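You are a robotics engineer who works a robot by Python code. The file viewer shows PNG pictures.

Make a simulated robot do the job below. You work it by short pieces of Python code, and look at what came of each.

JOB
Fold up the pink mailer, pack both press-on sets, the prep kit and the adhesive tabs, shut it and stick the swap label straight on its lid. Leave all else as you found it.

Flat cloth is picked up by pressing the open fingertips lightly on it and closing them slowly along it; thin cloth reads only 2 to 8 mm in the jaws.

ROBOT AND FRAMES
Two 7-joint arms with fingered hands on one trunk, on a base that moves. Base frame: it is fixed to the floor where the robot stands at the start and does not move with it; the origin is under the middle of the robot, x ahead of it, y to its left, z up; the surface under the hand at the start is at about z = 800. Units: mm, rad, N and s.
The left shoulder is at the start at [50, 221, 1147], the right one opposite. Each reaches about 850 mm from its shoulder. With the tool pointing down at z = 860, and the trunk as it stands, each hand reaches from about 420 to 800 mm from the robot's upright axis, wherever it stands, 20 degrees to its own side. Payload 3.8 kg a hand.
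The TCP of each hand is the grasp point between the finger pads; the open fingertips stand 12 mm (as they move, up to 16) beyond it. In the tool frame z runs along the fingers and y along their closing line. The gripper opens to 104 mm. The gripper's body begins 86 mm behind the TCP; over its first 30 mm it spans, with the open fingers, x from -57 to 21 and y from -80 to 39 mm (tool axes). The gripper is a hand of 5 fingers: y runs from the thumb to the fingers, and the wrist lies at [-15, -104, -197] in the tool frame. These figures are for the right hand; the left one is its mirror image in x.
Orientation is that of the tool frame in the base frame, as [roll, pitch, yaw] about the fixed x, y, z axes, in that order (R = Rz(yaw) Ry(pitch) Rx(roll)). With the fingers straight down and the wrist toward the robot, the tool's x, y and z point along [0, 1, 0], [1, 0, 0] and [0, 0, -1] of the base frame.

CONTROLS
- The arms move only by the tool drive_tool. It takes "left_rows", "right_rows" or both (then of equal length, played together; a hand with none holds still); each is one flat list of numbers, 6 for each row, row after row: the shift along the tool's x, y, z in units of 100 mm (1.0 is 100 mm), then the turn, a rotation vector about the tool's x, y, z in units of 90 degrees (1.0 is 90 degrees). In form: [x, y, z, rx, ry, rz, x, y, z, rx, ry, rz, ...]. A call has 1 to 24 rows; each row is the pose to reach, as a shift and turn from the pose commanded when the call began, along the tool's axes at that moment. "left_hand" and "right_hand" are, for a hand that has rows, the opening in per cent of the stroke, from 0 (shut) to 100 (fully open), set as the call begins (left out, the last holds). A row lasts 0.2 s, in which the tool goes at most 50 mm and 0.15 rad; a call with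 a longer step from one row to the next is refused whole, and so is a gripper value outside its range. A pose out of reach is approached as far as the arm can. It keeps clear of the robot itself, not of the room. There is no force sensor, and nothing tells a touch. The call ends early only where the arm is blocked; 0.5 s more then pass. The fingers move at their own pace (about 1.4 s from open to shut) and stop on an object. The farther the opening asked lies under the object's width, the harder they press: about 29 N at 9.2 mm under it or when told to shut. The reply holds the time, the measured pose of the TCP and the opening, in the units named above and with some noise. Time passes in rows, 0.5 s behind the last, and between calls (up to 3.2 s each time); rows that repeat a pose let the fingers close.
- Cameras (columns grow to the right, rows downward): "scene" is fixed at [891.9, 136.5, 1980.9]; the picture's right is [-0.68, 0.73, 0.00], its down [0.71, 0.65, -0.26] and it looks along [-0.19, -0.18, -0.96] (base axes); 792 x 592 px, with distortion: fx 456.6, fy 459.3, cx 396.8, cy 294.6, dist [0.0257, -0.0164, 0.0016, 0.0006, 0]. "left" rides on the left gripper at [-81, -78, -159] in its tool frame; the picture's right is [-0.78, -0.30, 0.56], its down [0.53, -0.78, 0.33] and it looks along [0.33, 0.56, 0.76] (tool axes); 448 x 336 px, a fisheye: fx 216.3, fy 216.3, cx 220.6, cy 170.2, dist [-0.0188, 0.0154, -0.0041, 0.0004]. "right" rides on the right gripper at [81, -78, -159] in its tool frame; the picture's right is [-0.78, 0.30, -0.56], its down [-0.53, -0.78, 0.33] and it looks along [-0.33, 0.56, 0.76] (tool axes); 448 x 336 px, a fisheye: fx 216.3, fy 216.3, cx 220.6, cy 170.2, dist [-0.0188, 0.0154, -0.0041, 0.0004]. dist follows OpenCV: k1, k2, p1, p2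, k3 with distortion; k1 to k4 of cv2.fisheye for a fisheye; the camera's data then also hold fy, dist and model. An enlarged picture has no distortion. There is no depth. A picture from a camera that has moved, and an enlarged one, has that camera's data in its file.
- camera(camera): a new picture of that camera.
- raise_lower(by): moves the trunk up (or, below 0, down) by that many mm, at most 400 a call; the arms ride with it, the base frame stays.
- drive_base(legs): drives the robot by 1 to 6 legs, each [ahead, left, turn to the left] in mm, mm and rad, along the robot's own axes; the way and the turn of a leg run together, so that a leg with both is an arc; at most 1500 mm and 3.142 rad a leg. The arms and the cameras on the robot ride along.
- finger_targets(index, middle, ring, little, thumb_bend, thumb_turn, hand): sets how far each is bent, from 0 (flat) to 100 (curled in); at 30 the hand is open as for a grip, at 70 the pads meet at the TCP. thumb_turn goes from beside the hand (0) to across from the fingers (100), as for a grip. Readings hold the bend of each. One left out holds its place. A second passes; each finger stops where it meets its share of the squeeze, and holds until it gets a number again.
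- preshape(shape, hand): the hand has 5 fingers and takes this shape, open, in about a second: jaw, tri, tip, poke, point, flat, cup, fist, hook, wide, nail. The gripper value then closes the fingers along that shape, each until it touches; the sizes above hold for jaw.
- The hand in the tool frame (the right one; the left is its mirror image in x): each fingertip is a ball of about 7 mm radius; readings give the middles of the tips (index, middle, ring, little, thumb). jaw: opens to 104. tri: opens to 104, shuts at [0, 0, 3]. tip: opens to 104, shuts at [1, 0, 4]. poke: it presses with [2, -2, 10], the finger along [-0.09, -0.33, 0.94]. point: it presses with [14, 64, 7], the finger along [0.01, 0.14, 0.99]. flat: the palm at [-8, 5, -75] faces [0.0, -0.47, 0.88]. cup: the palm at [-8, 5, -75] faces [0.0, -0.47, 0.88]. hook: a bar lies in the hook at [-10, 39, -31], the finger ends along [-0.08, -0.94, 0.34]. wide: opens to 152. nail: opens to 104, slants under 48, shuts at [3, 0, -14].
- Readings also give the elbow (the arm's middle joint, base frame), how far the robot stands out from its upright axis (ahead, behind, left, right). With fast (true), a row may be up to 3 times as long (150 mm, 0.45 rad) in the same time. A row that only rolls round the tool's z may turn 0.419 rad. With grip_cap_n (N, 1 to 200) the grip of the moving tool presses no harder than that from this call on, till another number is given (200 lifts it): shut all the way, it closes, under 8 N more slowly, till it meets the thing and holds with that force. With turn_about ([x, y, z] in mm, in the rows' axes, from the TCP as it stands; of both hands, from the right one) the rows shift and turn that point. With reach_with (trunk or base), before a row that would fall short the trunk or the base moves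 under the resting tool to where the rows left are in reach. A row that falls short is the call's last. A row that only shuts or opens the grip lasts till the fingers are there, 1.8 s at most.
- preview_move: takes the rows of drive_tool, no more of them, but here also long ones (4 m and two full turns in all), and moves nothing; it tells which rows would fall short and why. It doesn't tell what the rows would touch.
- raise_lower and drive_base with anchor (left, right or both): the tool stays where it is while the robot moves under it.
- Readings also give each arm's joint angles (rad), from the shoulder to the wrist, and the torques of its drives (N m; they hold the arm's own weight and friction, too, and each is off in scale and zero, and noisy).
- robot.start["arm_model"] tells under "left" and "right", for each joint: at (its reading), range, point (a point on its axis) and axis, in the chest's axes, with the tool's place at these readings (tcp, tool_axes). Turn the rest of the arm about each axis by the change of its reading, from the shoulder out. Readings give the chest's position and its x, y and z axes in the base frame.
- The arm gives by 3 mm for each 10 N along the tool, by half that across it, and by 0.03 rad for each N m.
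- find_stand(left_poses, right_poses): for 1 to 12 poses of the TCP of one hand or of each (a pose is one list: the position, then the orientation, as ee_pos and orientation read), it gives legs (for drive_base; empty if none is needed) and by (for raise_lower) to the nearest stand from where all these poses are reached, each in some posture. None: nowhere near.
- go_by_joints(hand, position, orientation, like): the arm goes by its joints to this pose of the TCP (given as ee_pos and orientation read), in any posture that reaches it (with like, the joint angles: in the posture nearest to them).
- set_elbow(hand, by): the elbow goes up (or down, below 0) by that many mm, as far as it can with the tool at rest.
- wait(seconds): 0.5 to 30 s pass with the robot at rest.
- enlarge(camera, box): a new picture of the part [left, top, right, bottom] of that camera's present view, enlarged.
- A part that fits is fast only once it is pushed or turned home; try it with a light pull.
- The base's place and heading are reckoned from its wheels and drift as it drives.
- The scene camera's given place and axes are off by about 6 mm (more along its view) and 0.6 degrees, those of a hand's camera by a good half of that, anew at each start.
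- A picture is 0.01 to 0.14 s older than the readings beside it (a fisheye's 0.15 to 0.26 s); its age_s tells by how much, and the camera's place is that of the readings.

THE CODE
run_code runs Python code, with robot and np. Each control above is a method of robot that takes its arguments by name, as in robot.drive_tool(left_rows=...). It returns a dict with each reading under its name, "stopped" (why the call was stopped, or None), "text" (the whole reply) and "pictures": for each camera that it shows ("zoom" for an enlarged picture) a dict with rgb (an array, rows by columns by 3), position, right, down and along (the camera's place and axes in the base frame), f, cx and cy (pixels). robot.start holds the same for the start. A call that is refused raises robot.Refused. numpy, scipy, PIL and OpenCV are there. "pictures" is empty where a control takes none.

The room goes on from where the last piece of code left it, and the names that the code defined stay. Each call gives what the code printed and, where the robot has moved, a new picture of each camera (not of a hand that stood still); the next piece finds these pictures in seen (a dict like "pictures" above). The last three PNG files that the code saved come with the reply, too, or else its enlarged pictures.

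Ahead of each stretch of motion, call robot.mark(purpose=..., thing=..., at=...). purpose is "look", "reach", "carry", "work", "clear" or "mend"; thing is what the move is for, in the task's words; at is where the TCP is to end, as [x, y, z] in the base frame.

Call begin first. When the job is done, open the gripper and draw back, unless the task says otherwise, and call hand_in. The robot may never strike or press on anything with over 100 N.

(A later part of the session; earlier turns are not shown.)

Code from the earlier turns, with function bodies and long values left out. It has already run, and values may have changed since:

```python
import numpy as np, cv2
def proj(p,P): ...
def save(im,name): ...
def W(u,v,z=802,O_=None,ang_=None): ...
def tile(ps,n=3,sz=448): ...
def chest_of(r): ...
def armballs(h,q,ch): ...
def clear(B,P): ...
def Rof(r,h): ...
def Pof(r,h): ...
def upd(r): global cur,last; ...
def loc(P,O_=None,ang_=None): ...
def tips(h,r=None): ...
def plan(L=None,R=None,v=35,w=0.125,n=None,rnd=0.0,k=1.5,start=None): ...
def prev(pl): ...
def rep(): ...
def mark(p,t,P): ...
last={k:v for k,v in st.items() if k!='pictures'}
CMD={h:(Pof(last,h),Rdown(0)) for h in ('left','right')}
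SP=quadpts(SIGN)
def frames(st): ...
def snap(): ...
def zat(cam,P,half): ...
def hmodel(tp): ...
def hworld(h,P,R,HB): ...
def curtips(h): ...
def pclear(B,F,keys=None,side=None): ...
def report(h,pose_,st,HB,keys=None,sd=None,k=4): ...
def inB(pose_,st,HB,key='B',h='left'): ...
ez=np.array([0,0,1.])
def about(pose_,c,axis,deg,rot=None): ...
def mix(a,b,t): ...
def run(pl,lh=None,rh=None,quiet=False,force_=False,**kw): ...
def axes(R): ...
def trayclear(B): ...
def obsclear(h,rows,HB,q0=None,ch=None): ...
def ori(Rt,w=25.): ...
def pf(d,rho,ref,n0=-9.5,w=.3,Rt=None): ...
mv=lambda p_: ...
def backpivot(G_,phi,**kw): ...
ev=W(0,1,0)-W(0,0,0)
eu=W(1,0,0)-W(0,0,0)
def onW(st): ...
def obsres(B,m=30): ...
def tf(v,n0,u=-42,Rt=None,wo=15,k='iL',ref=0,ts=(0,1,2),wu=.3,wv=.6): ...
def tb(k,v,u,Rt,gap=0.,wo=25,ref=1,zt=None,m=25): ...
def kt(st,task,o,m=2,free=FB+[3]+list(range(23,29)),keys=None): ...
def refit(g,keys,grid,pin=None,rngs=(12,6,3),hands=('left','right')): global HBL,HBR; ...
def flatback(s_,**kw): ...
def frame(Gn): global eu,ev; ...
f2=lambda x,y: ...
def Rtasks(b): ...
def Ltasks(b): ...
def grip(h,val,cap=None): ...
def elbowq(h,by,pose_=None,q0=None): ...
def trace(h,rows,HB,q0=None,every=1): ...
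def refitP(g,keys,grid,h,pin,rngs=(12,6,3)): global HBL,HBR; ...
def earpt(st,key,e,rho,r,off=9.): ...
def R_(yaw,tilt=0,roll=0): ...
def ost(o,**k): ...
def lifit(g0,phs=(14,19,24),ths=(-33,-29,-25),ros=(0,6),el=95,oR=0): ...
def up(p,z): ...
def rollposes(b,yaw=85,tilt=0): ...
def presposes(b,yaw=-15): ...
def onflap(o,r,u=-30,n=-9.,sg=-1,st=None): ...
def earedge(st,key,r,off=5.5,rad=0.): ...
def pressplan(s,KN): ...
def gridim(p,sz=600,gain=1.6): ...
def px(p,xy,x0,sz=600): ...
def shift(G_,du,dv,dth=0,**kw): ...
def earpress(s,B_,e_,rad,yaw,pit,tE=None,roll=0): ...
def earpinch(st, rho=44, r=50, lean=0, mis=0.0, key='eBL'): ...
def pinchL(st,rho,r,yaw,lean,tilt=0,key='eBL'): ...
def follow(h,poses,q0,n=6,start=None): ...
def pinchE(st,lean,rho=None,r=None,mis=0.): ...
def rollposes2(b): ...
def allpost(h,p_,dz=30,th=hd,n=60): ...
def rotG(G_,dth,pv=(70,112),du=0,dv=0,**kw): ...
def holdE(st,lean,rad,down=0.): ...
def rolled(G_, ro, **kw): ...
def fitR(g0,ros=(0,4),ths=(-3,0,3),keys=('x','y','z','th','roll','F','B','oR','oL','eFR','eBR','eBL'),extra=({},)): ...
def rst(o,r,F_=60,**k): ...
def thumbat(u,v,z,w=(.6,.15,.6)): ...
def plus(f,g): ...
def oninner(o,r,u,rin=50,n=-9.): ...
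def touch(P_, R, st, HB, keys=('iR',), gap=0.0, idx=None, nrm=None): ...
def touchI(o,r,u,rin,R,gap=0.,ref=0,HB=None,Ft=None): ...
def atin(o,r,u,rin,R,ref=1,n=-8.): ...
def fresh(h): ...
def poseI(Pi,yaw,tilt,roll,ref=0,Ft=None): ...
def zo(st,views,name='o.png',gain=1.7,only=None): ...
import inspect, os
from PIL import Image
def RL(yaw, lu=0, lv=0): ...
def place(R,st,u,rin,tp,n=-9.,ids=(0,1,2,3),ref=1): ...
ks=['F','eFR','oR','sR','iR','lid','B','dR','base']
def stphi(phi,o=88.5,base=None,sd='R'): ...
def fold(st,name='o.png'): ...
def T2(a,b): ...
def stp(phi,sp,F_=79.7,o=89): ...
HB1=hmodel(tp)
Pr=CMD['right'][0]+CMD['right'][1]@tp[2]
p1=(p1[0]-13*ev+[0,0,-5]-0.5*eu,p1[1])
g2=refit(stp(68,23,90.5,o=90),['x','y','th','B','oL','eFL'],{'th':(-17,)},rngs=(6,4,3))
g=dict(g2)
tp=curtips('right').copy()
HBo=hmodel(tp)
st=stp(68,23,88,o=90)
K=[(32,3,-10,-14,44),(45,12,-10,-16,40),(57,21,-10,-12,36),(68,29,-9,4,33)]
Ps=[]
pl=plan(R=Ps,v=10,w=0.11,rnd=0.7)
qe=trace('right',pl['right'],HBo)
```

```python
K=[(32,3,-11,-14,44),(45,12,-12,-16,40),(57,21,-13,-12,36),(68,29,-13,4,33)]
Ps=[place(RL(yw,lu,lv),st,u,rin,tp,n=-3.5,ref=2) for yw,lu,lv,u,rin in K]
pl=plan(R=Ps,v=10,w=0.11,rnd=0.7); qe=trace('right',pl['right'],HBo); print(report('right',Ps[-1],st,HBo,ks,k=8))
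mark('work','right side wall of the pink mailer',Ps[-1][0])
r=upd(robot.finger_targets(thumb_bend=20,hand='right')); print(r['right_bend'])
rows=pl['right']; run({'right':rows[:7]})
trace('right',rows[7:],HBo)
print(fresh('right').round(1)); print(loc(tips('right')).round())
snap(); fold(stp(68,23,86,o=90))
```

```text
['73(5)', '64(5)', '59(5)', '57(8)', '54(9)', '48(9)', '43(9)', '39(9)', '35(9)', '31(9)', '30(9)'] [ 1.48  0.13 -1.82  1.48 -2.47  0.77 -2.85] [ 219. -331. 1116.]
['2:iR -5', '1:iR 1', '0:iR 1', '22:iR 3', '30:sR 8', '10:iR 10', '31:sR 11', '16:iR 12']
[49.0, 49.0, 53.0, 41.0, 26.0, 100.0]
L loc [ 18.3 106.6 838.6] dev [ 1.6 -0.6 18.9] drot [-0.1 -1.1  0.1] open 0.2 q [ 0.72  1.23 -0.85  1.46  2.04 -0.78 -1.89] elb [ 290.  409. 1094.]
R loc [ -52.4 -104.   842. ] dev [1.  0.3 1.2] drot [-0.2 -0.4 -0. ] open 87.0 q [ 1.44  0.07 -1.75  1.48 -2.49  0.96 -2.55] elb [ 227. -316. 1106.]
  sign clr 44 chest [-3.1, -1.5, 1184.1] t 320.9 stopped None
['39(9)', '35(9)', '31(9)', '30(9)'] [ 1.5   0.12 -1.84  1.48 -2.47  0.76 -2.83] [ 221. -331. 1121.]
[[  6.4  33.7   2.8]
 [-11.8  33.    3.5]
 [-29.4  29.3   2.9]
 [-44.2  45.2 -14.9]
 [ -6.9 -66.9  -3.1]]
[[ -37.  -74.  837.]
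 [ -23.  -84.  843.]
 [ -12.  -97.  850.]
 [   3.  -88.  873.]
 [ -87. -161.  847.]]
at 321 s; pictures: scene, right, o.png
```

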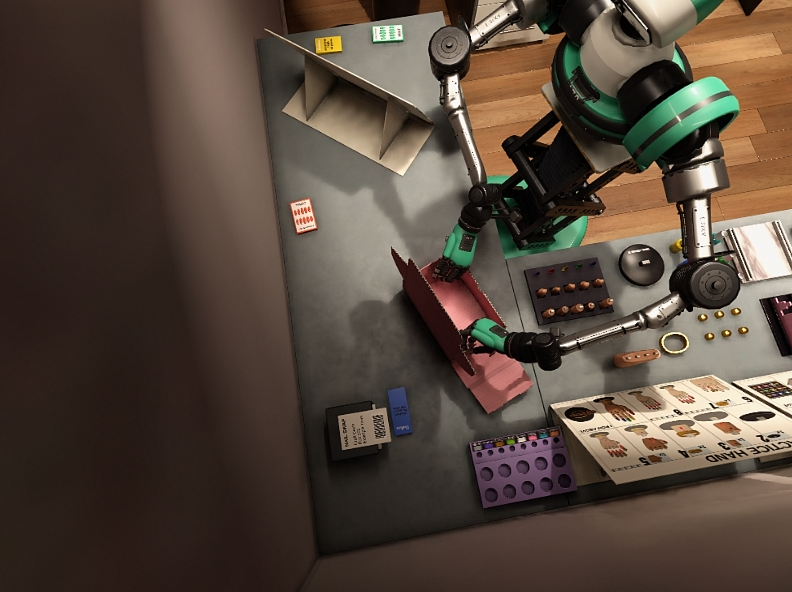

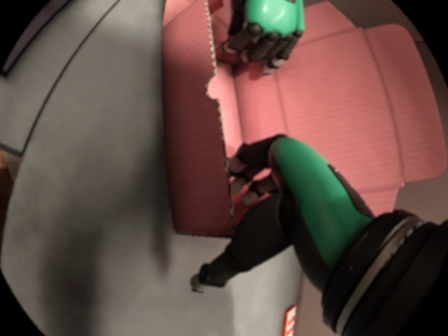

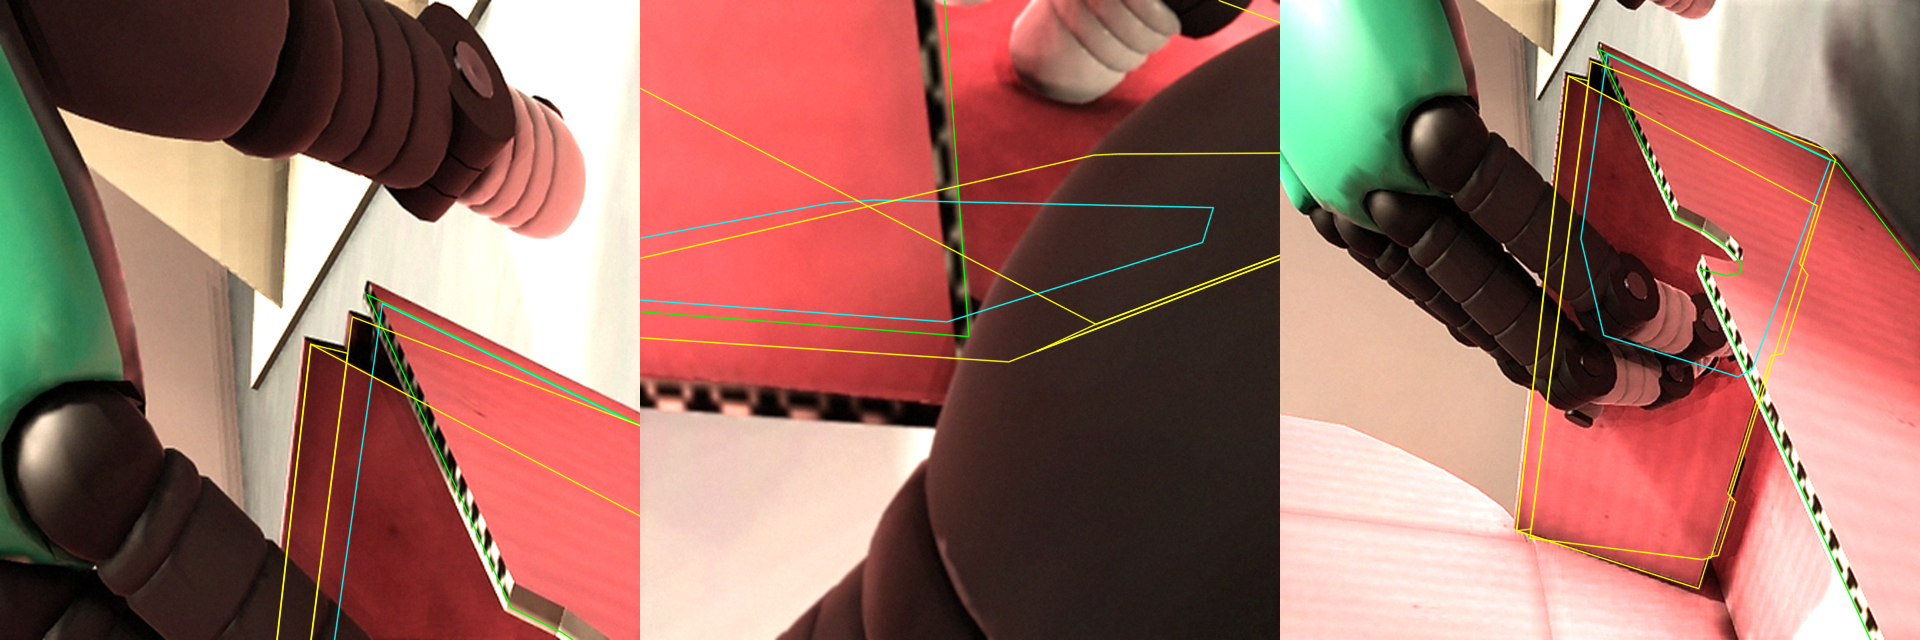

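```python
run({'right':rows[7:]})
r=upd(robot.finger_targets(thumb_bend=80,index=72,middle=72,ring=72,hand='right')); print(r['right_bend'],r['stopped'])
print(fresh('right').round(1)); print(loc(tips('right')).round()); rep()
snap(); fold(stp(80,23,86,o=90))
```

```text
L loc [ 18.3 106.6 838.5] dev [ 1.6 -0.6 18.8] drot [-0.1 -1.1  0.1] open 0.2 q [ 0.72  1.23 -0.85  1.47  2.04 -0.78 -1.89] elb [ 290.  409. 1094.]
R loc [ -32.8 -117.6  842. ] dev [-1.7  0.8  1. ] drot [-0.2 -0.4 -0.2] open 87.0 q [ 1.53  0.12 -1.87  1.5  -2.48  0.76 -2.79] elb [ 229. -331. 1128.]
  sign clr 33 chest [-3.2, 0.3, 1181.6] t 322.1 stopped None
[54.0, 53.0, 55.0, 41.0, 69.0, 100.0] None
[[  8.8  23.6   6.6]
 [-13.1  25.9   4.7]
 [-33.2  25.    0.6]
 [-45.4  45.5 -15. ]
 [  0.7  -8.3   1. ]]
[[ -28.  -95.  831.]
 [ -11.  -98.  844.]
 [   3. -104.  858.]
 [  12.  -84.  877.]
 [ -35. -126.  841.]]
L loc [ 18.3 106.4 838.5] dev [ 1.6 -0.8 18.8] drot [-0.1 -1.1  0.1] open 0.2 q [ 0.72  1.23 -0.85  1.47  2.04 -0.78 -1.89] elb [ 291.  414. 1092.]
R loc [ -31.8 -118.5  842. ] dev [-0.6 -0.2  1. ] drot [-0.2 -0.3  0.4] open 18.8 q [ 1.53  0.12 -1.87  1.5  -2.46  0.75 -2.81] elb [ 226. -330. 1127.]
  sign clr 33 chest [-3.3, -0.1, 1181.8] t 323.3 stopped None
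at 323 s; pictures: scene, right, o.png
```

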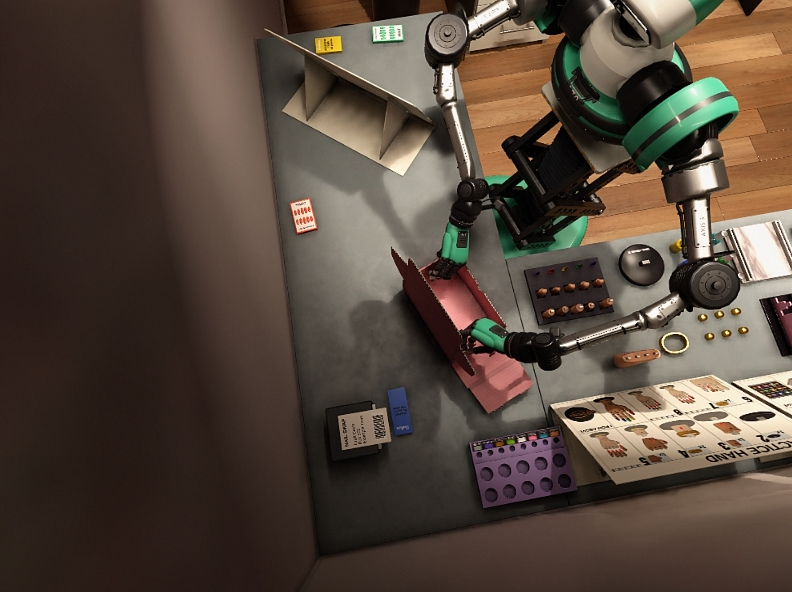

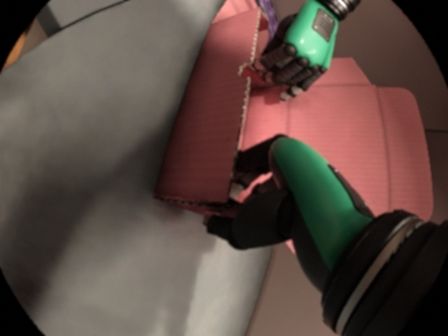

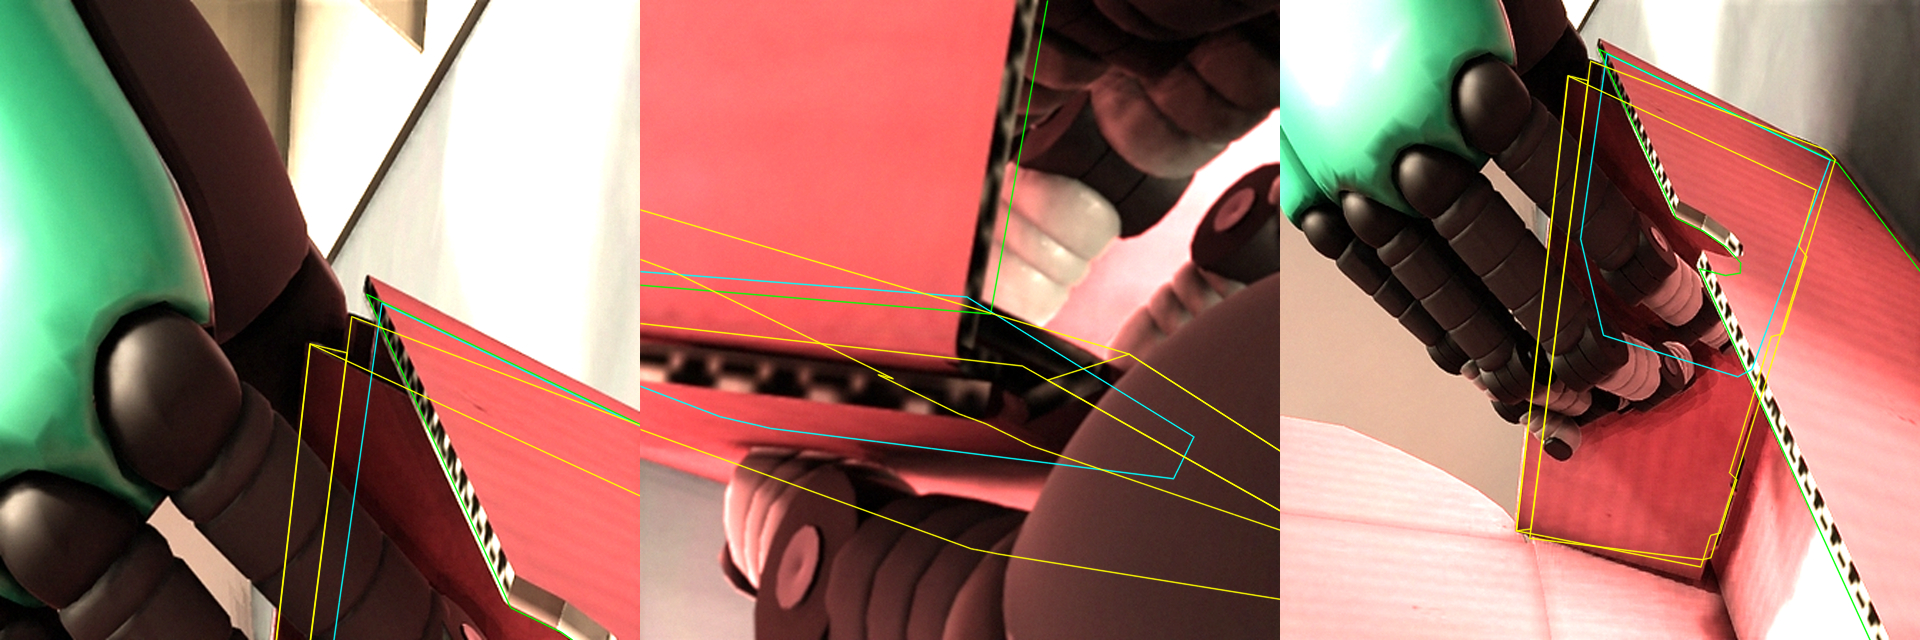

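```python
import glob
fs=sorted(glob.glob('pics/*'),key=os.path.getmtime); print(len(fs),fs[:3],fs[-5:])
L=[f for f in fs if 'left' in f]; print(len(L),L[-60:])
ims=[]
for c,P_,hf in [('right',W(-72,-116,878),14),('left',W(66,-114,878),12),('scene',W(40,-116,878),16)]:
    p=zat(c,P_,hf); ims.append(cv2.resize(np.clip(p['rgb']*3.0,0,255).astype('uint8'),None,fx=640/p['rgb'].shape[1],fy=640/p['rgb'].shape[1],interpolation=cv2.INTER_CUBIC))
save(tile(ims,3,640),'o.png')
```

```text
6852 ['pics/1530_scene.json', 'pics/1779_zoom.png', 'pics/1115_zoom.png'] ['pics/1631_zoom.json', 'pics/2194_zoom.png', 'pics/2916_zoom.json', 'pics/564_zoom.json', 'pics/123_zoom.png']
814 ['pics/1333_left.json', 'pics/1384_left.png', 'pics/456_left.png', 'pics/1460_left.png', 'pics/165_left.png', 'pics/2646_left.json', 'pics/2460_left.json', 'pics/837_left.json', 'pics/977_left.png', 'pics/3260_left.png', 'pics/3108_left.png', 'pics/812_left.png', 'pics/1676_left.png', 'pics/1598_left.json', 'pics/2828_left.png', 'pics/3384_left.png', 'pics/067_left.json', 'pics/582_left.json', 'pics/294_left.png', 'pics/2525_left.png', 'pics/3319_left.json', 'pics/3245_left.png', 'pics/3112_left.png', 'pics/1794_left.json', 'pics/1109_left.json', 'pics/3345_left.json', 'pics/2631_left.png', 'pics/244_left.png', 'pics/1627_left.png', 'pics/1800_left.json', 'pics/2217_left.png', 'pics/268_left.json', 'pics/510_left.json', 'pics/3327_left.png', 'pics/3118_left.json', 'pics/2840_left.json', 'pics/157_left.png', 'pics/3325_left.json', 'pics/225_left.png', 'pics/1460_left.json', 'pics/716_left.json', 'pics/1106_left.json', 'pics/1236_left.png', 'pics/2732_left.json', 'pics/259_left.png', 'pics/2007_left.png', 'pics/2960_left.png', 'pics/3207_left.png', 'pics/1300_left.png', 'pics/1344_left.json', 'pics/255_left.json',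 'pics/296_left.json', 'pics/268_left.png', 'pics/1151_left.json', 'pics/2922_left.png', 'pics/2151_left.png', 'pics/2856_left.png', 'pics/225_left.json', 'pics/1530_left.png', 'pics/3299_left.png']
at 323 s; pictures: o.png
```

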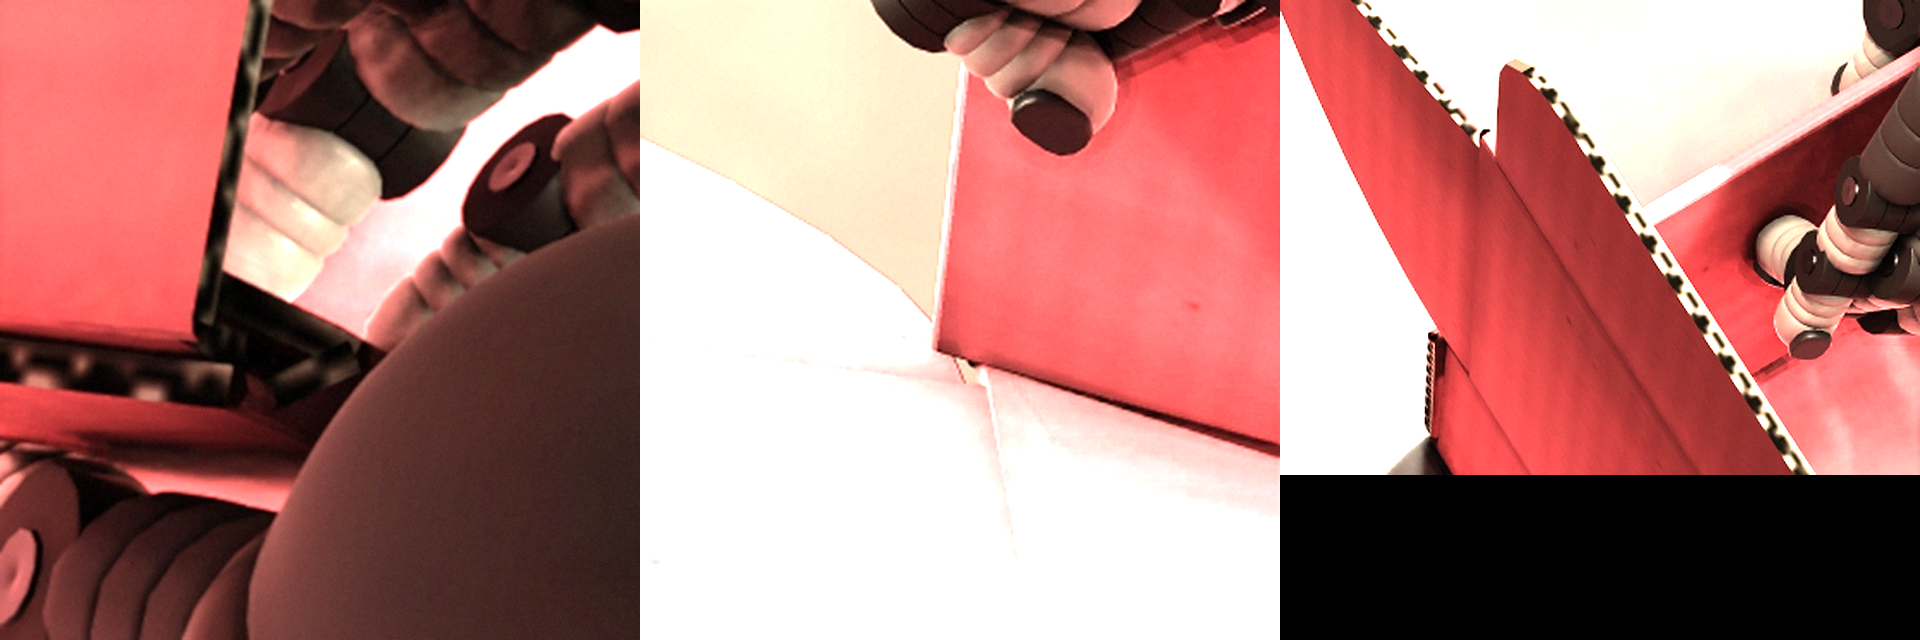

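```python
import json,re
Z=sorted([(int(os.path.basename(f).split('_')[0]),f) for f in glob.glob('pics/*.png')])
Lf=[(n,f) for n,f in Z if 'left' in f and 2500<n<2990]
print([n for n,f in Lf]); print(json.load(open(Lf[-1][1][:-3]+'json')).keys())
sel=[];prev_=None
for n,f in Lf:
    im=np.array(Image.open(f).convert('RGB'))[0:150,110:260]
    b=cv2.GaussianBlur(im.astype(np.float32),(0,0),2)
    if prev_ is None or abs(b-prev_).mean()>2.5: sel.append((n,im)); prev_=b
print([n for n,_ in sel])
ims=[]
for n,im in sel[-12:]:
    im=cv2.resize(np.clip(im*1.8,0,255).astype('uint8'),None,fx=3,fy=3,interpolation=cv2.INTER_CUBIC); cv2.putText(im,str(n),(5,20),0,0.6,(255,255,0),2); ims.append(im)
save(tile(ims,4,450),'o.png')
```

```text
[2513, 2525, 2540, 2544, 2551, 2566, 2577, 2592, 2596, 2604, 2619, 2623, 2631, 2646, 2650, 2658, 2674, 2678, 2682, 2690, 2705, 2709, 2717, 2732, 2736, 2744, 2759, 2763, 2765, 2773, 2789, 2793, 2801, 2803, 2813, 2828, 2834, 2838, 2840, 2844, 2850, 2856, 2860, 2862, 2867, 2871, 2875, 2880, 2884, 2888, 2892, 2896, 2900, 2906, 2922, 2928, 2936, 2944, 2960, 2964, 2969, 2977]
dict_keys(['position', 'right', 'down', 'along', 'f', 'cx', 'cy', 'fy', 'dist', 'model', 'age_s'])
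[2513, 2525, 2540, 2544, 2551, 2566, 2577, 2592, 2596, 2604, 2619, 2631, 2646, 2650, 2682, 2690, 2705, 2709, 2717, 2736, 2744, 2759, 2765, 2793, 2803, 2813, 2828, 2834, 2838, 2840, 2850, 2856, 2860, 2867, 2871, 2880, 2884, 2888, 2892, 2896, 2900, 2936, 2944, 2964, 2969, 2977]
at 323 s; pictures: o.png
```

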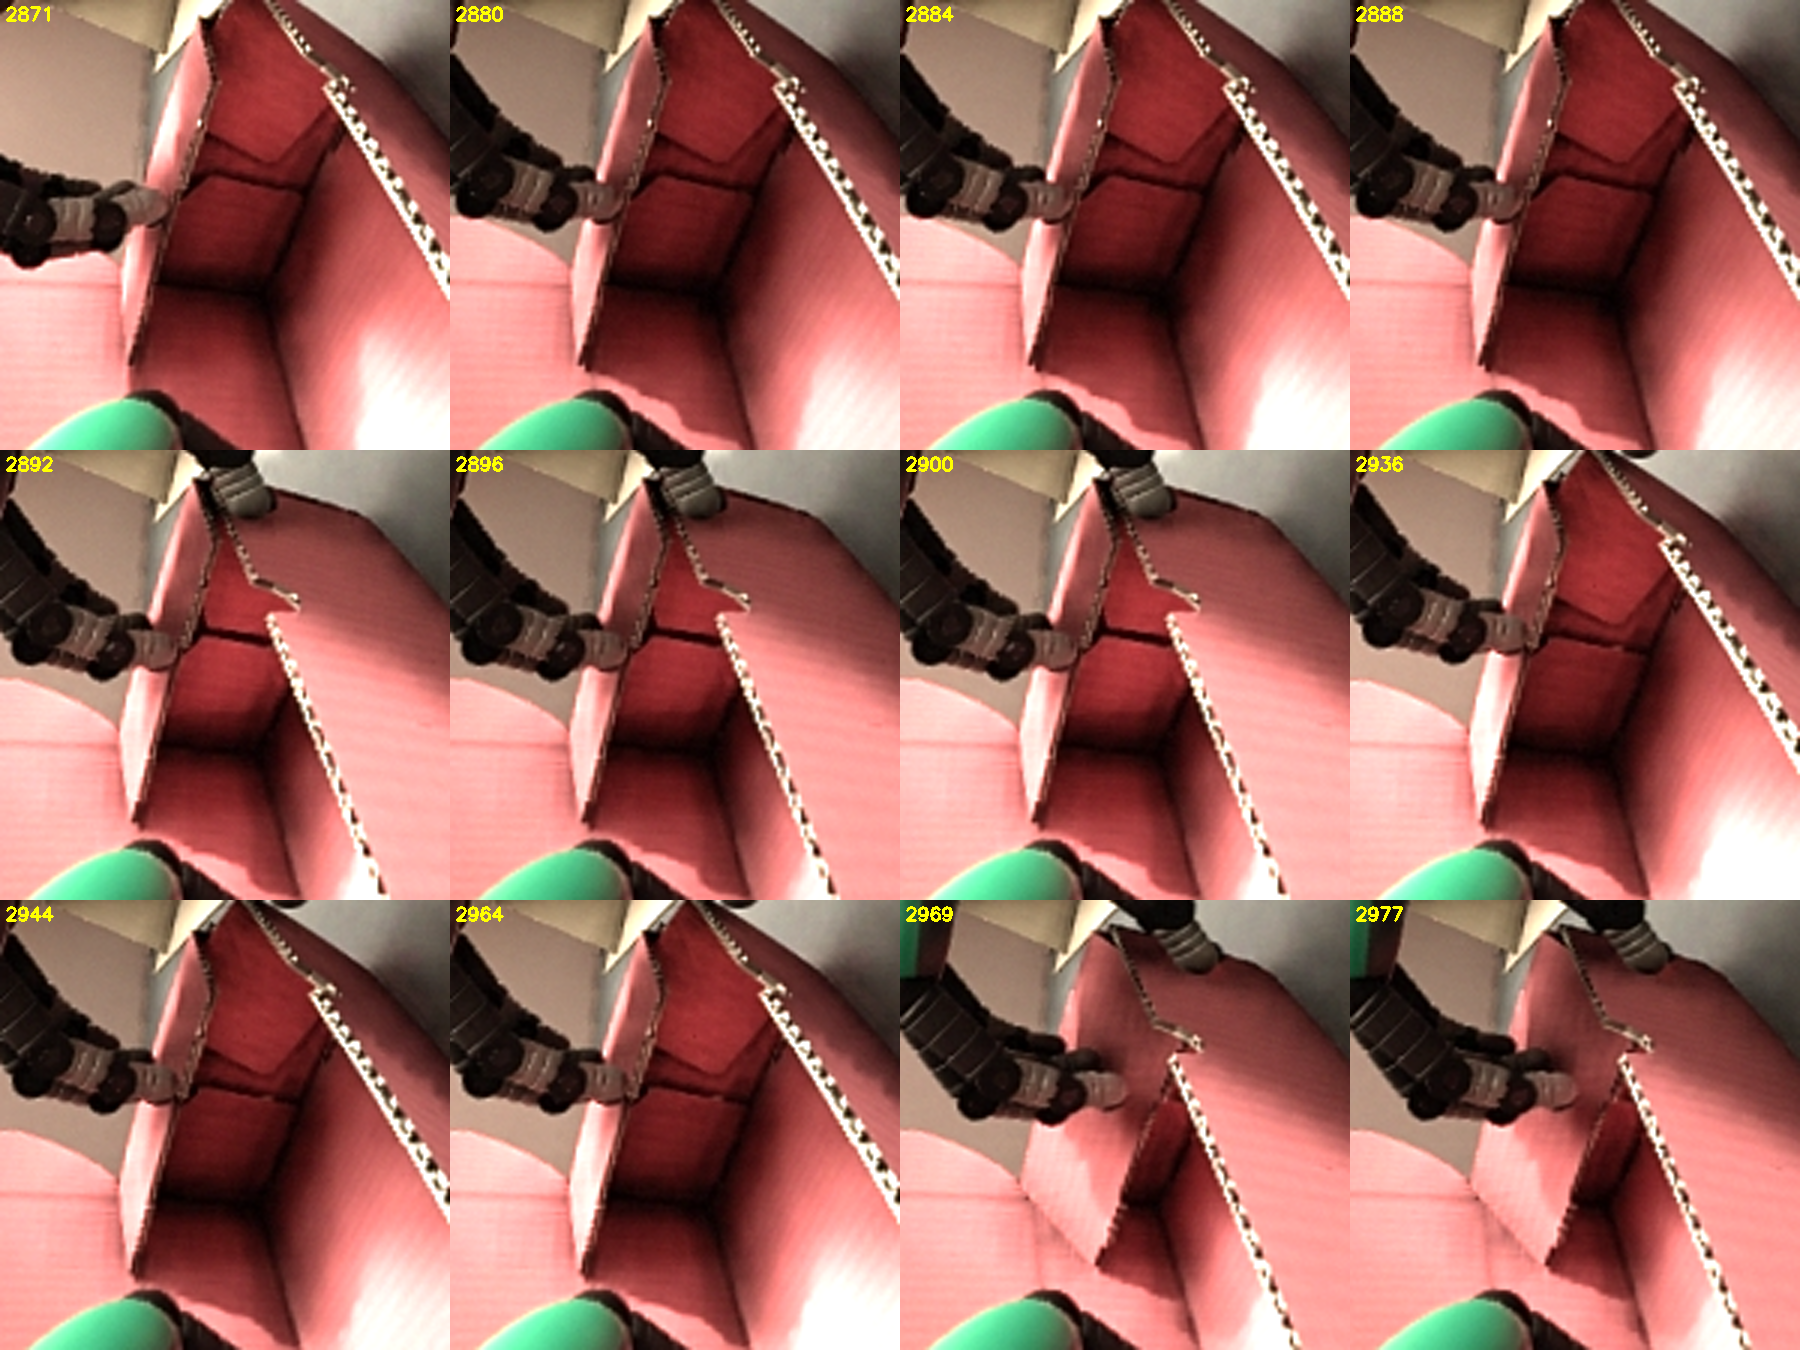

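```python
tpn=curtips('right').copy(); print(tpn.round(1))
st=stp(68,26,86,o=90)
for thb in ([-6,-72,-4],[-2,-50,1.5],[0,-30,2]):
  tp=tpn.copy(); tp[4]=thb; tp[:3]=[[6,24,4],[-12,25,4],[-29,26,1]]; H=hmodel(tp)
  for yw,lu,lv in ((68,26,-20),(64,26,-28),(62,24,-35)):
    R=RL(yw,lu,lv); best=None
    for rin in np.arange(25,75,1.):
        p_=place(R,st,10,rin,tp,n=-8,ref=1,ids=(0,1,2)); B=hworld('right',*p_,H); c=pclear(B,frames(st),['sR'])[0]
        if c.min()<-2: break
    L=loc(B[:,:3]); j=c.argmin()
    o=follow('right',[p_],last['right_joint angles'])
    print(thb[1],yw,lu,lv,'rin',rin,'ball',j,L[j].round(),'tips',L[:5].round().tolist(),report('right',p_,st,H,['F','lid','base','oR'],k=2),[float(x) for x in o[0][:3]])
```

```text
[[  8.8  23.6   6.6]
 [-13.1  25.9   4.7]
 [-33.2  25.    0.6]
 [-45.4  45.5 -15. ]
 [  0.7  -8.3   1. ]]
-72 68 26 -20 rin 53.0 ball 31 [ -51. -123.  894.] tips [[-5.0, -85.0, 827.0], [10.0, -88.0, 837.0], [23.0, -90.0, 848.0], [36.0, -70.0, 866.0], [-31.0, -174.0, 856.0]] ['31:oR 1', '32:oR 8'] [0.0, 0.0, 50.0]
-72 64 26 -28 rin 52.0 ball 31 [ -55. -113.  897.] tips [[-5.0, -85.0, 828.0], [10.0, -88.0, 838.0], [23.0, -89.0, 849.0], [37.0, -69.0, 866.0], [-37.0, -169.0, 865.0]] ['32:oR 3', '31:oR 4'] [0.0, 0.02, 66.0]
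-72 62 24 -35 rin 53.0 ball 32 [ -50. -121.  891.] tips [[-5.0, -85.0, 827.0], [10.0, -87.0, 837.0], [23.0, -88.0, 848.0], [38.0, -66.0, 863.0], [-40.0, -163.0, 873.0]] ['32:oR 2', '33:oR 8'] [0.0, 0.0, 82.0]
-50 68 26 -20 rin 50.0 ball 31 [ -52. -121.  895.] tips [[-5.0, -86.0, 830.0], [10.0, -89.0, 839.0], [23.0, -91.0, 850.0], [36.0, -71.0, 869.0], [-25.0, -156.0, 849.0]] ['31:oR 2', '32:oR 3'] [0.0, 0.0, 49.0]
-50 64 26 -28 rin 49.0 ball 32 [ -48. -125.  886.] tips [[-5.0, -86.0, 831.0], [10.0, -89.0, 840.0], [23.0, -90.0, 852.0], [37.0, -70.0, 869.0], [-29.0, -152.0, 856.0]] ['32:oR -1', '31:oR 5'] [0.0, 0.02, 66.0]
-50 62 24 -35 rin 47.0 ball 32 [ -49. -118.  892.] tips [[-5.0, -87.0, 833.0], [10.0, -89.0, 842.0], [23.0, -90.0, 854.0], [38.0, -68.0, 868.0], [-31.0, -149.0, 865.0]] ['33:oR 1', '32:oR 3'] [0.0, 0.0, 81.0]
-30 68 26 -20 rin 49.0 ball 31 [ -52. -122.  895.] tips [[-5.0, -87.0, 831.0], [10.0, -89.0, 840.0], [23.0, -91.0, 851.0], [36.0, -72.0, 870.0], [-19.0, -137.0, 845.0]] ['32:oR 0', '31:oR 2'] [0.0, 0.0, 49.0]
-30 64 26 -28 rin 44.0 ball 32 [ -47. -124.  889.] tips [[-5.0, -88.0, 835.0], [10.0, -91.0, 845.0], [23.0, -92.0, 857.0], [37.0, -72.0, 873.0], [-22.0, -136.0, 854.0]] ['32:oR 1', '33:oR 1'] [0.0, 0.02, 66.0]
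-30 62 24 -35 rin 41.0 ball 33 [ -40. -125.  884.] tips [[-5.0, -89.0, 838.0], [10.0, -92.0, 848.0], [23.0, -92.0, 859.0], [38.0, -71.0, 874.0], [-24.0, -134.0, 862.0]] ['33:oR -2', '34:oR 2'] [0.0, 0.0, 81.0]
at 323 s; pictures: none, as the robot has not moved
```

```python
tp=tpn.copy(); tp[4]=[-2,-50,1.5]; tp[:3]=[[6,24,4],[-12,25,4],[-29,26,1]]; H=hmodel(tp)
for yw in (50,56,62):
 for lu in (24,30,36):
  for lv in (-20,-30):
    R=RL(yw,lu,lv)
    for rin in np.arange(25,75,1.):
        p_=place(R,st,20,rin,tp,n=-8,ref=1,ids=(0,1,2)); B=hworld('right',*p_,H); c=pclear(B,frames(st),['sR'])[0]
        if c.min()<-2: break
    L=loc(B[:,:3]); j=c.argmin()
    o=follow('right',[p_],last['right_joint angles'])
    print(yw,lu,lv,'rin',rin,'ball',j,L[j].round(),'n',inB(p_,st,H,'iR','right')[:4,2].round(),'zi',L[0,2].round(),report('right',p_,st,H,['F','lid','B'],k=2),[float(x) for x in o[0][:3]],o[0][3].round(2))
```

```text
50 24 -20 rin 36.0 ball 32 [ -48. -125.  886.] n [-14. -10.  -8. -28.] zi 844.0 ['3:lid 19', '31:F 20'] [0.0, 0.36, 54.0] [ 1.49 -0.04 -1.81  1.3  -2.5   0.95 -2.61]
50 24 -30 rin 36.0 ball 32 [ -48. -121.  891.] n [-10.  -8.  -8. -31.] zi 842.0 ['3:lid 19', '31:F 22'] [0.0, 0.25, 65.0] [ 1.53 -0.15 -1.85  1.2  -2.41  1.05 -2.72]
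50 30 -20 rin 33.0 ball 31 [ -56. -118.  896.] n [-12.  -9.  -8. -29.] zi 845.0 ['31:F 14', '30:F 19'] [0.0, 0.2, 50.0] [ 1.47  0.   -1.82  1.37 -2.67  0.95 -2.55]
50 30 -30 rin 34.0 ball 32 [ -49. -125.  886.] n [ -9.  -8.  -9. -33.] zi 842.0 ['31:F 16', '30:F 18'] [0.0, 0.3, 62.0] [ 1.52 -0.11 -1.88  1.28 -2.55  1.04 -2.66]
50 36 -20 rin 27.0 ball 31 [ -59. -124.  894.] n [-11.  -9.  -8. -30.] zi 849.0 ['31:F 12', '30:F 14'] [0.0, 0.03, 45.0] [ 1.45  0.04 -1.83  1.44 -2.83  0.95 -2.49]
50 36 -30 rin 28.0 ball 31 [ -59. -118.  896.] n [ -8.  -8. -10. -35.] zi 847.0 ['31:F 13', '30:F 14'] [0.0, 0.16, 61.0] [ 1.51 -0.06 -1.89  1.36 -2.7   1.04 -2.62]
56 24 -20 rin 44.0 ball 31 [ -49. -116.  896.] n [-11.  -9.  -8. -30.] zi 836.0 ['3:B 19', '31:F 20'] [0.0, 0.26, 51.0] [ 1.51 -0.04 -1.83  1.27 -2.4   0.88 -2.75]
56 24 -30 rin 41.0 ball 32 [ -43. -123.  890.] n [ -9.  -8. -10. -33.] zi 837.0 ['3:lid 19', '28:lid 22'] [0.0, 0.14, 67.0] [ 1.55 -0.15 -1.87  1.16 -2.3   1.   -2.86]
56 30 -20 rin 37.0 ball 31 [ -53. -122.  895.] n [-10.  -8.  -8. -31.] zi 841.0 ['31:F 17', '30:F 19'] [0.0, 0.3, 46.0] [ 1.5   0.   -1.85  1.36 -2.56  0.88 -2.67]
56 30 -30 rin 40.0 ball 32 [ -45. -126.  886.] n [ -8.  -8. -11. -36.] zi 837.0 ['31:F 18', '30:F 18'] [0.0, 0.21, 64.0] [ 1.54 -0.12 -1.89  1.25 -2.45  0.98 -2.79]
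56 36 -20 rin 33.0 ball 31 [ -56. -126.  892.] n [ -9.  -8.  -9. -32.] zi 843.0 ['30:F 13', '31:F 14'] [0.0, 0.13, 42.0] [ 1.48  0.04 -1.86  1.42 -2.73  0.89 -2.61]
56 36 -30 rin 34.0 ball 31 [ -56. -117.  896.] n [ -8.  -9. -13. -39.] zi 842.0 ['30:F 14', '31:F 15'] [0.0, 0.27, 62.0] [ 1.54 -0.07 -1.91  1.33 -2.59  0.98 -2.74]
62 24 -20 rin 47.0 ball 31 [ -45. -119.  896.] n [ -9.  -8.  -9. -32.] zi 833.0 ['3:B 19', '28:lid 22'] [0.0, 0.1, 50.0] [ 1.54 -0.05 -1.85  1.24 -2.27  0.83 -2.9 ]
62 24 -30 rin 47.0 ball 32 [ -39. -123.  889.] n [ -8.  -9. -11. -36.] zi 832.0 ['3:B 19', '28:B 22'] [0.0, 0.0, 71.0] [ 1.59 -0.18 -1.92  1.11 -2.16  0.94 -3.  ]
62 30 -20 rin 42.0 ball 31 [ -49. -124.  894.] n [ -8.  -8. -10. -34.] zi 836.0 ['30:F 19', '31:F 20'] [0.0, 0.19, 45.0] [ 1.53 -0.01 -1.87  1.32 -2.44  0.82 -2.81]
62 30 -30 rin 45.0 ball 32 [ -41. -126.  886.] n [ -8. -10. -14. -40.] zi 833.0 ['30:F 19', '31:F 21'] [0.0, 0.06, 66.0] [ 1.57 -0.13 -1.91  1.21 -2.33  0.94 -2.94]
62 36 -20 rin 38.0 ball 31 [ -52. -127.  891.] n [ -8.  -9. -11. -36.] zi 839.0 ['30:F 13', '31:F 17'] [0.0, 0.24, 42.0] [ 1.51  0.02 -1.88  1.39 -2.62  0.83 -2.74]
62 36 -30 rin 39.0 ball 31 [ -52. -117.  897.] n [ -8. -11. -16. -43.] zi 838.0 ['30:F 15', '31:F 18'] [0.0, 0.13, 64.0] [ 1.57 -0.09 -1.93  1.3  -2.48  0.93 -2.87]
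at 323 s; pictures: none, as the robot has not moved
```

```python
mark('work','right side wall of the pink mailer',W(-15,-108,845))
r=upd(robot.finger_targets(thumb_bend=38,index=53,middle=53,ring=53,hand='right')); print(r['right_bend'])
tp=fresh('right').copy(); print(tp.round(1)); H=hmodel(tp); print(loc(tips('right')).round()); rep()
R=RL(56,28,-28)
for rin in np.arange(25,75,1.):
    p_=place(R,st,16,rin,tp,n=-7.5,ref=1,ids=(0,1,2)); B=hworld('right',*p_,H); c=pclear(B,frames(st),['sR'])[0]
    if c.min()<-2: break
L=loc(B[:,:3]); j=c.argmin(); print(rin,j,L[j].round(),L[:5].round().tolist(),report('right',p_,st,H,['F','lid','B','oR','base'],k=3))
pR0=p_
pm=mix(CMD['right'],pR0,.5); pm=place(pm[1],st,3,(rin+42)/2-2,tp,n=-7.5,ref=1,ids=(0,1,2))
pl=plan(R=[pm,pR0],v=7,w=0.07,rnd=0.7); trace('right',pl['right'],H)
for p_ in pl['right']: print(inB(p_,st,H,'iR','right')[:3,2].round(),report('right',p_,st,H,['F','sR','oR'],k=1))
```

```text
[52.0, 53.0, 52.0, 41.0, 41.0, 100.0]
[[  7.8  26.3   5.9]
 [-12.2  28.3   2.9]
 [-33.4  29.2   1.7]
 [-45.4  45.5 -15. ]
 [ -4.7 -47.9   1.1]]
[[ -25.  -93.  833.]
 [ -10.  -95.  846.]
 [   7. -100.  859.]
 [  14.  -84.  879.]
 [ -42. -165.  846.]]
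L loc [ 18.4 106.5 838.4] dev [ 1.7 -0.6 18.7] drot [-0.  -0.8  0.1] open 0.2 q [ 0.72  1.23 -0.85  1.47  2.04 -0.78 -1.89] elb [ 290.  412. 1093.]
R loc [ -30.5 -118.3  843.2] dev [0.6 0.1 2.2] drot [-0.2 -0.6 -0.1] open 60.8 q [ 1.53  0.12 -1.87  1.5  -2.48  0.76 -2.79] elb [ 228. -331. 1126.]
  sign clr 32 chest [-3.0, 0.1, 1181.8] t 324.7 stopped None
44.0 31 [ -57. -114.  896.] [[2.0, -87.0, 831.0], [16.0, -90.0, 845.0], [31.0, -96.0, 859.0], [40.0, -78.0, 877.0], [-28.0, -152.0, 854.0]] ['32:oR -1', '31:oR 3', '33:oR 8']
['33(9)', '39(9)', '46(9)', '56(9)', '64(5)', '64(5)'] [ 1.54 -0.1  -1.88  1.26 -2.43  0.97 -2.78] [ 240. -270. 1129.]
[-3. -5. -6.] ['31:sR 8']
[-5. -7. -8.] ['31:sR 4']
[-7. -9. -9.] ['31:sR 2']
[ -8. -10. -10.] ['31:sR -1']
[ -8. -10. -10.] ['31:sR -3']
[ -8. -10. -10.] ['31:sR -3']
at 325 s; pictures: scene, right
```

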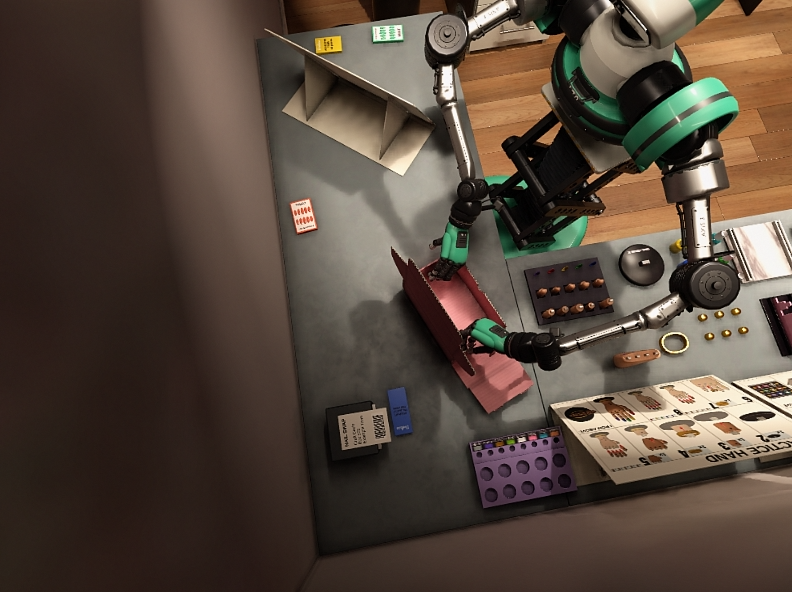

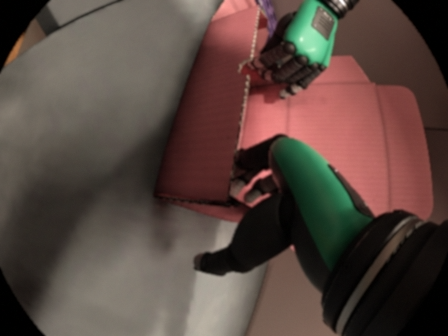

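```python
pR0=(pR0[0]-3.5*ev,pR0[1]); pm=(pm[0]-3.5*ev,pm[1])
pl=plan(R=[pm,pR0],v=7,w=0.07,rnd=0.7)
run(pl)
print(fresh('right').round(1)); print(loc(tips('right')).round())
snap(); fold(stp(70,28,86,o=90))
```

```text
L loc [ 18.4 106.5 838.4] dev [ 1.7 -0.6 18.7] drot [-0.  -0.8  0.1] open 0.2 q [ 0.72  1.23 -0.85  1.46  2.04 -0.78 -1.89] elb [ 291.  413. 1094.]
R loc [  -7.6 -112.9  846.5] dev [0.6 0.1 2. ] drot [-0.1 -0.1 -0. ] open 61.2 q [ 1.5  -0.07 -1.83  1.28 -2.48  1.   -2.81] elb [ 241. -276. 1118.]
  sign clr 58 chest [-2.7, -0.9, 1182.0] t 326.4 stopped None
[[  8.8  29.6   5.9]
 [-12.1  28.2   3.2]
 [-32.5  27.5  -0.1]
 [-45.1  45.1 -15.7]
 [ -4.2 -48.1   0.9]]
[[   3.  -87.  832.]
 [  17.  -94.  847.]
 [  30.  -99.  862.]
 [  40.  -82.  879.]
 [ -28. -156.  856.]]
at 327 s; pictures: scene, right, o.png
```

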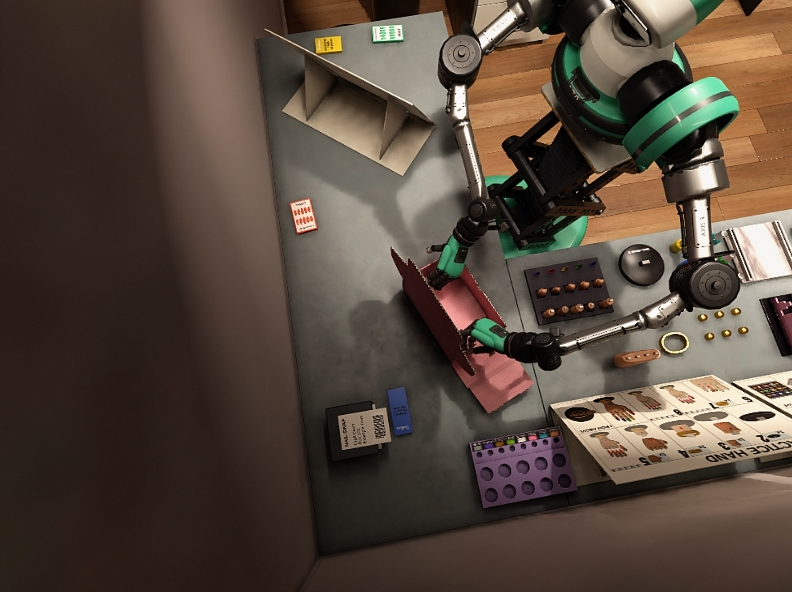

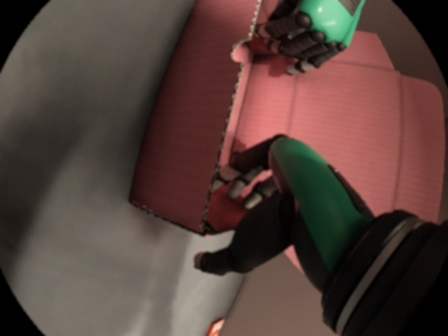

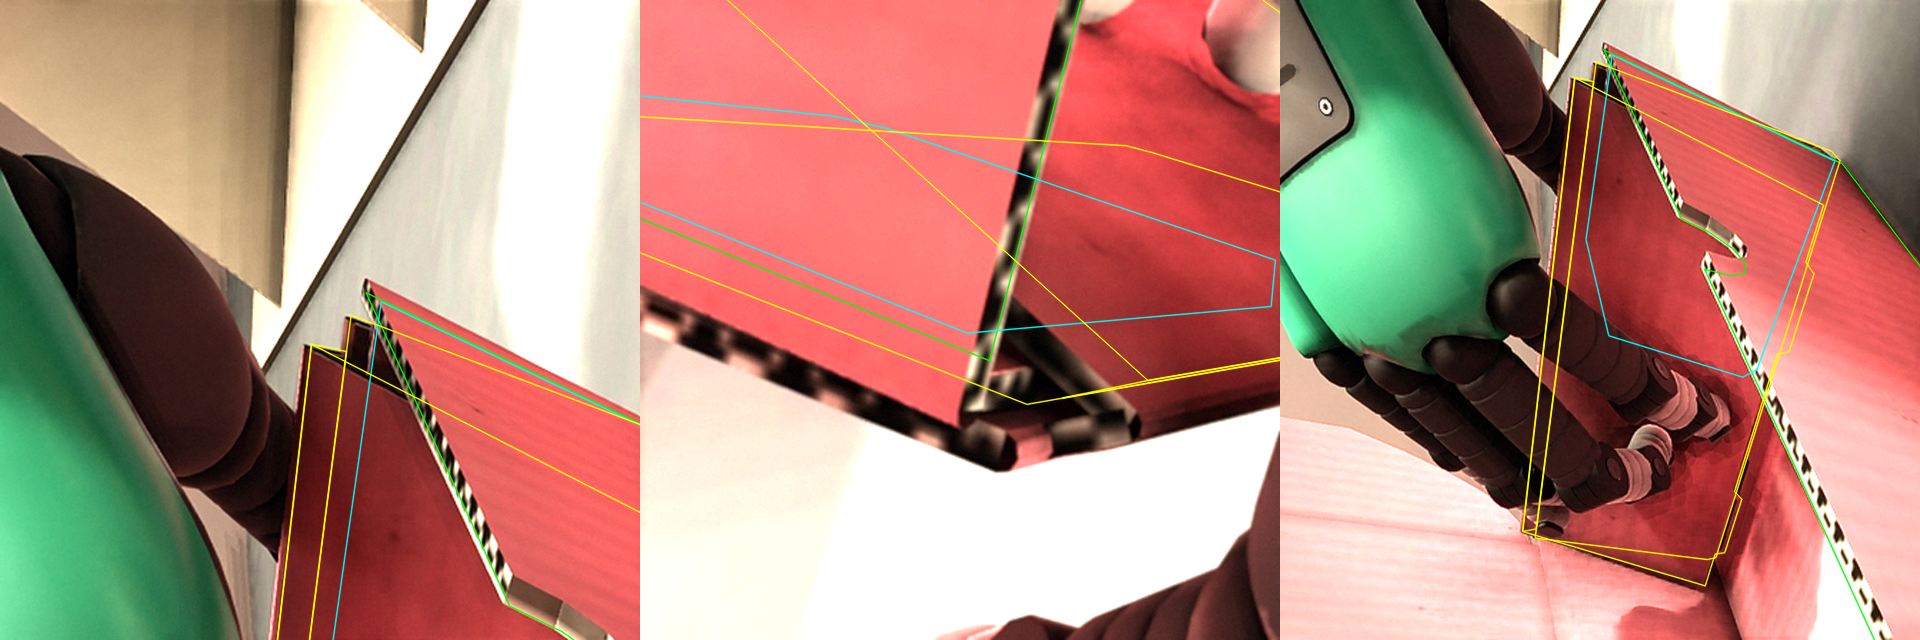

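```python
pL=zat('left',W(-40,-125,885),48); pR=zat('right',W(-40,-130,885),62)
ims=[]
for p in (pL,pR):
    im=cv2.resize(np.clip(p['rgb']*2.6,0,255).astype('uint8'),None,fx=900/p['rgb'].shape[1],fy=900/p['rgb'].shape[1],interpolation=cv2.INTER_CUBIC); k=900/p['rgb'].shape[1]
    B=hworld('right',Pof(last,'right'),Rof(last,'right'),hmodel(curtips('right')))
    for j in [4]+list(range(29,35)):
        c=proj(p,B[j,:3])[0]*k; rr=np.linalg.norm(proj(p,B[j,:3]+np.array(p['right'])*B[j,3])[0]*k-c); cv2.circle(im,tuple(c.astype(int).tolist()),int(rr),(0,255,255),1); cv2.putText(im,str(j),tuple(c.astype(int).tolist()),0,0.5,(255,255,0),1)
    ims.append(im)
save(tile(ims,2,900),'o.png')
```

```text
at 327 s; pictures: o.png
```

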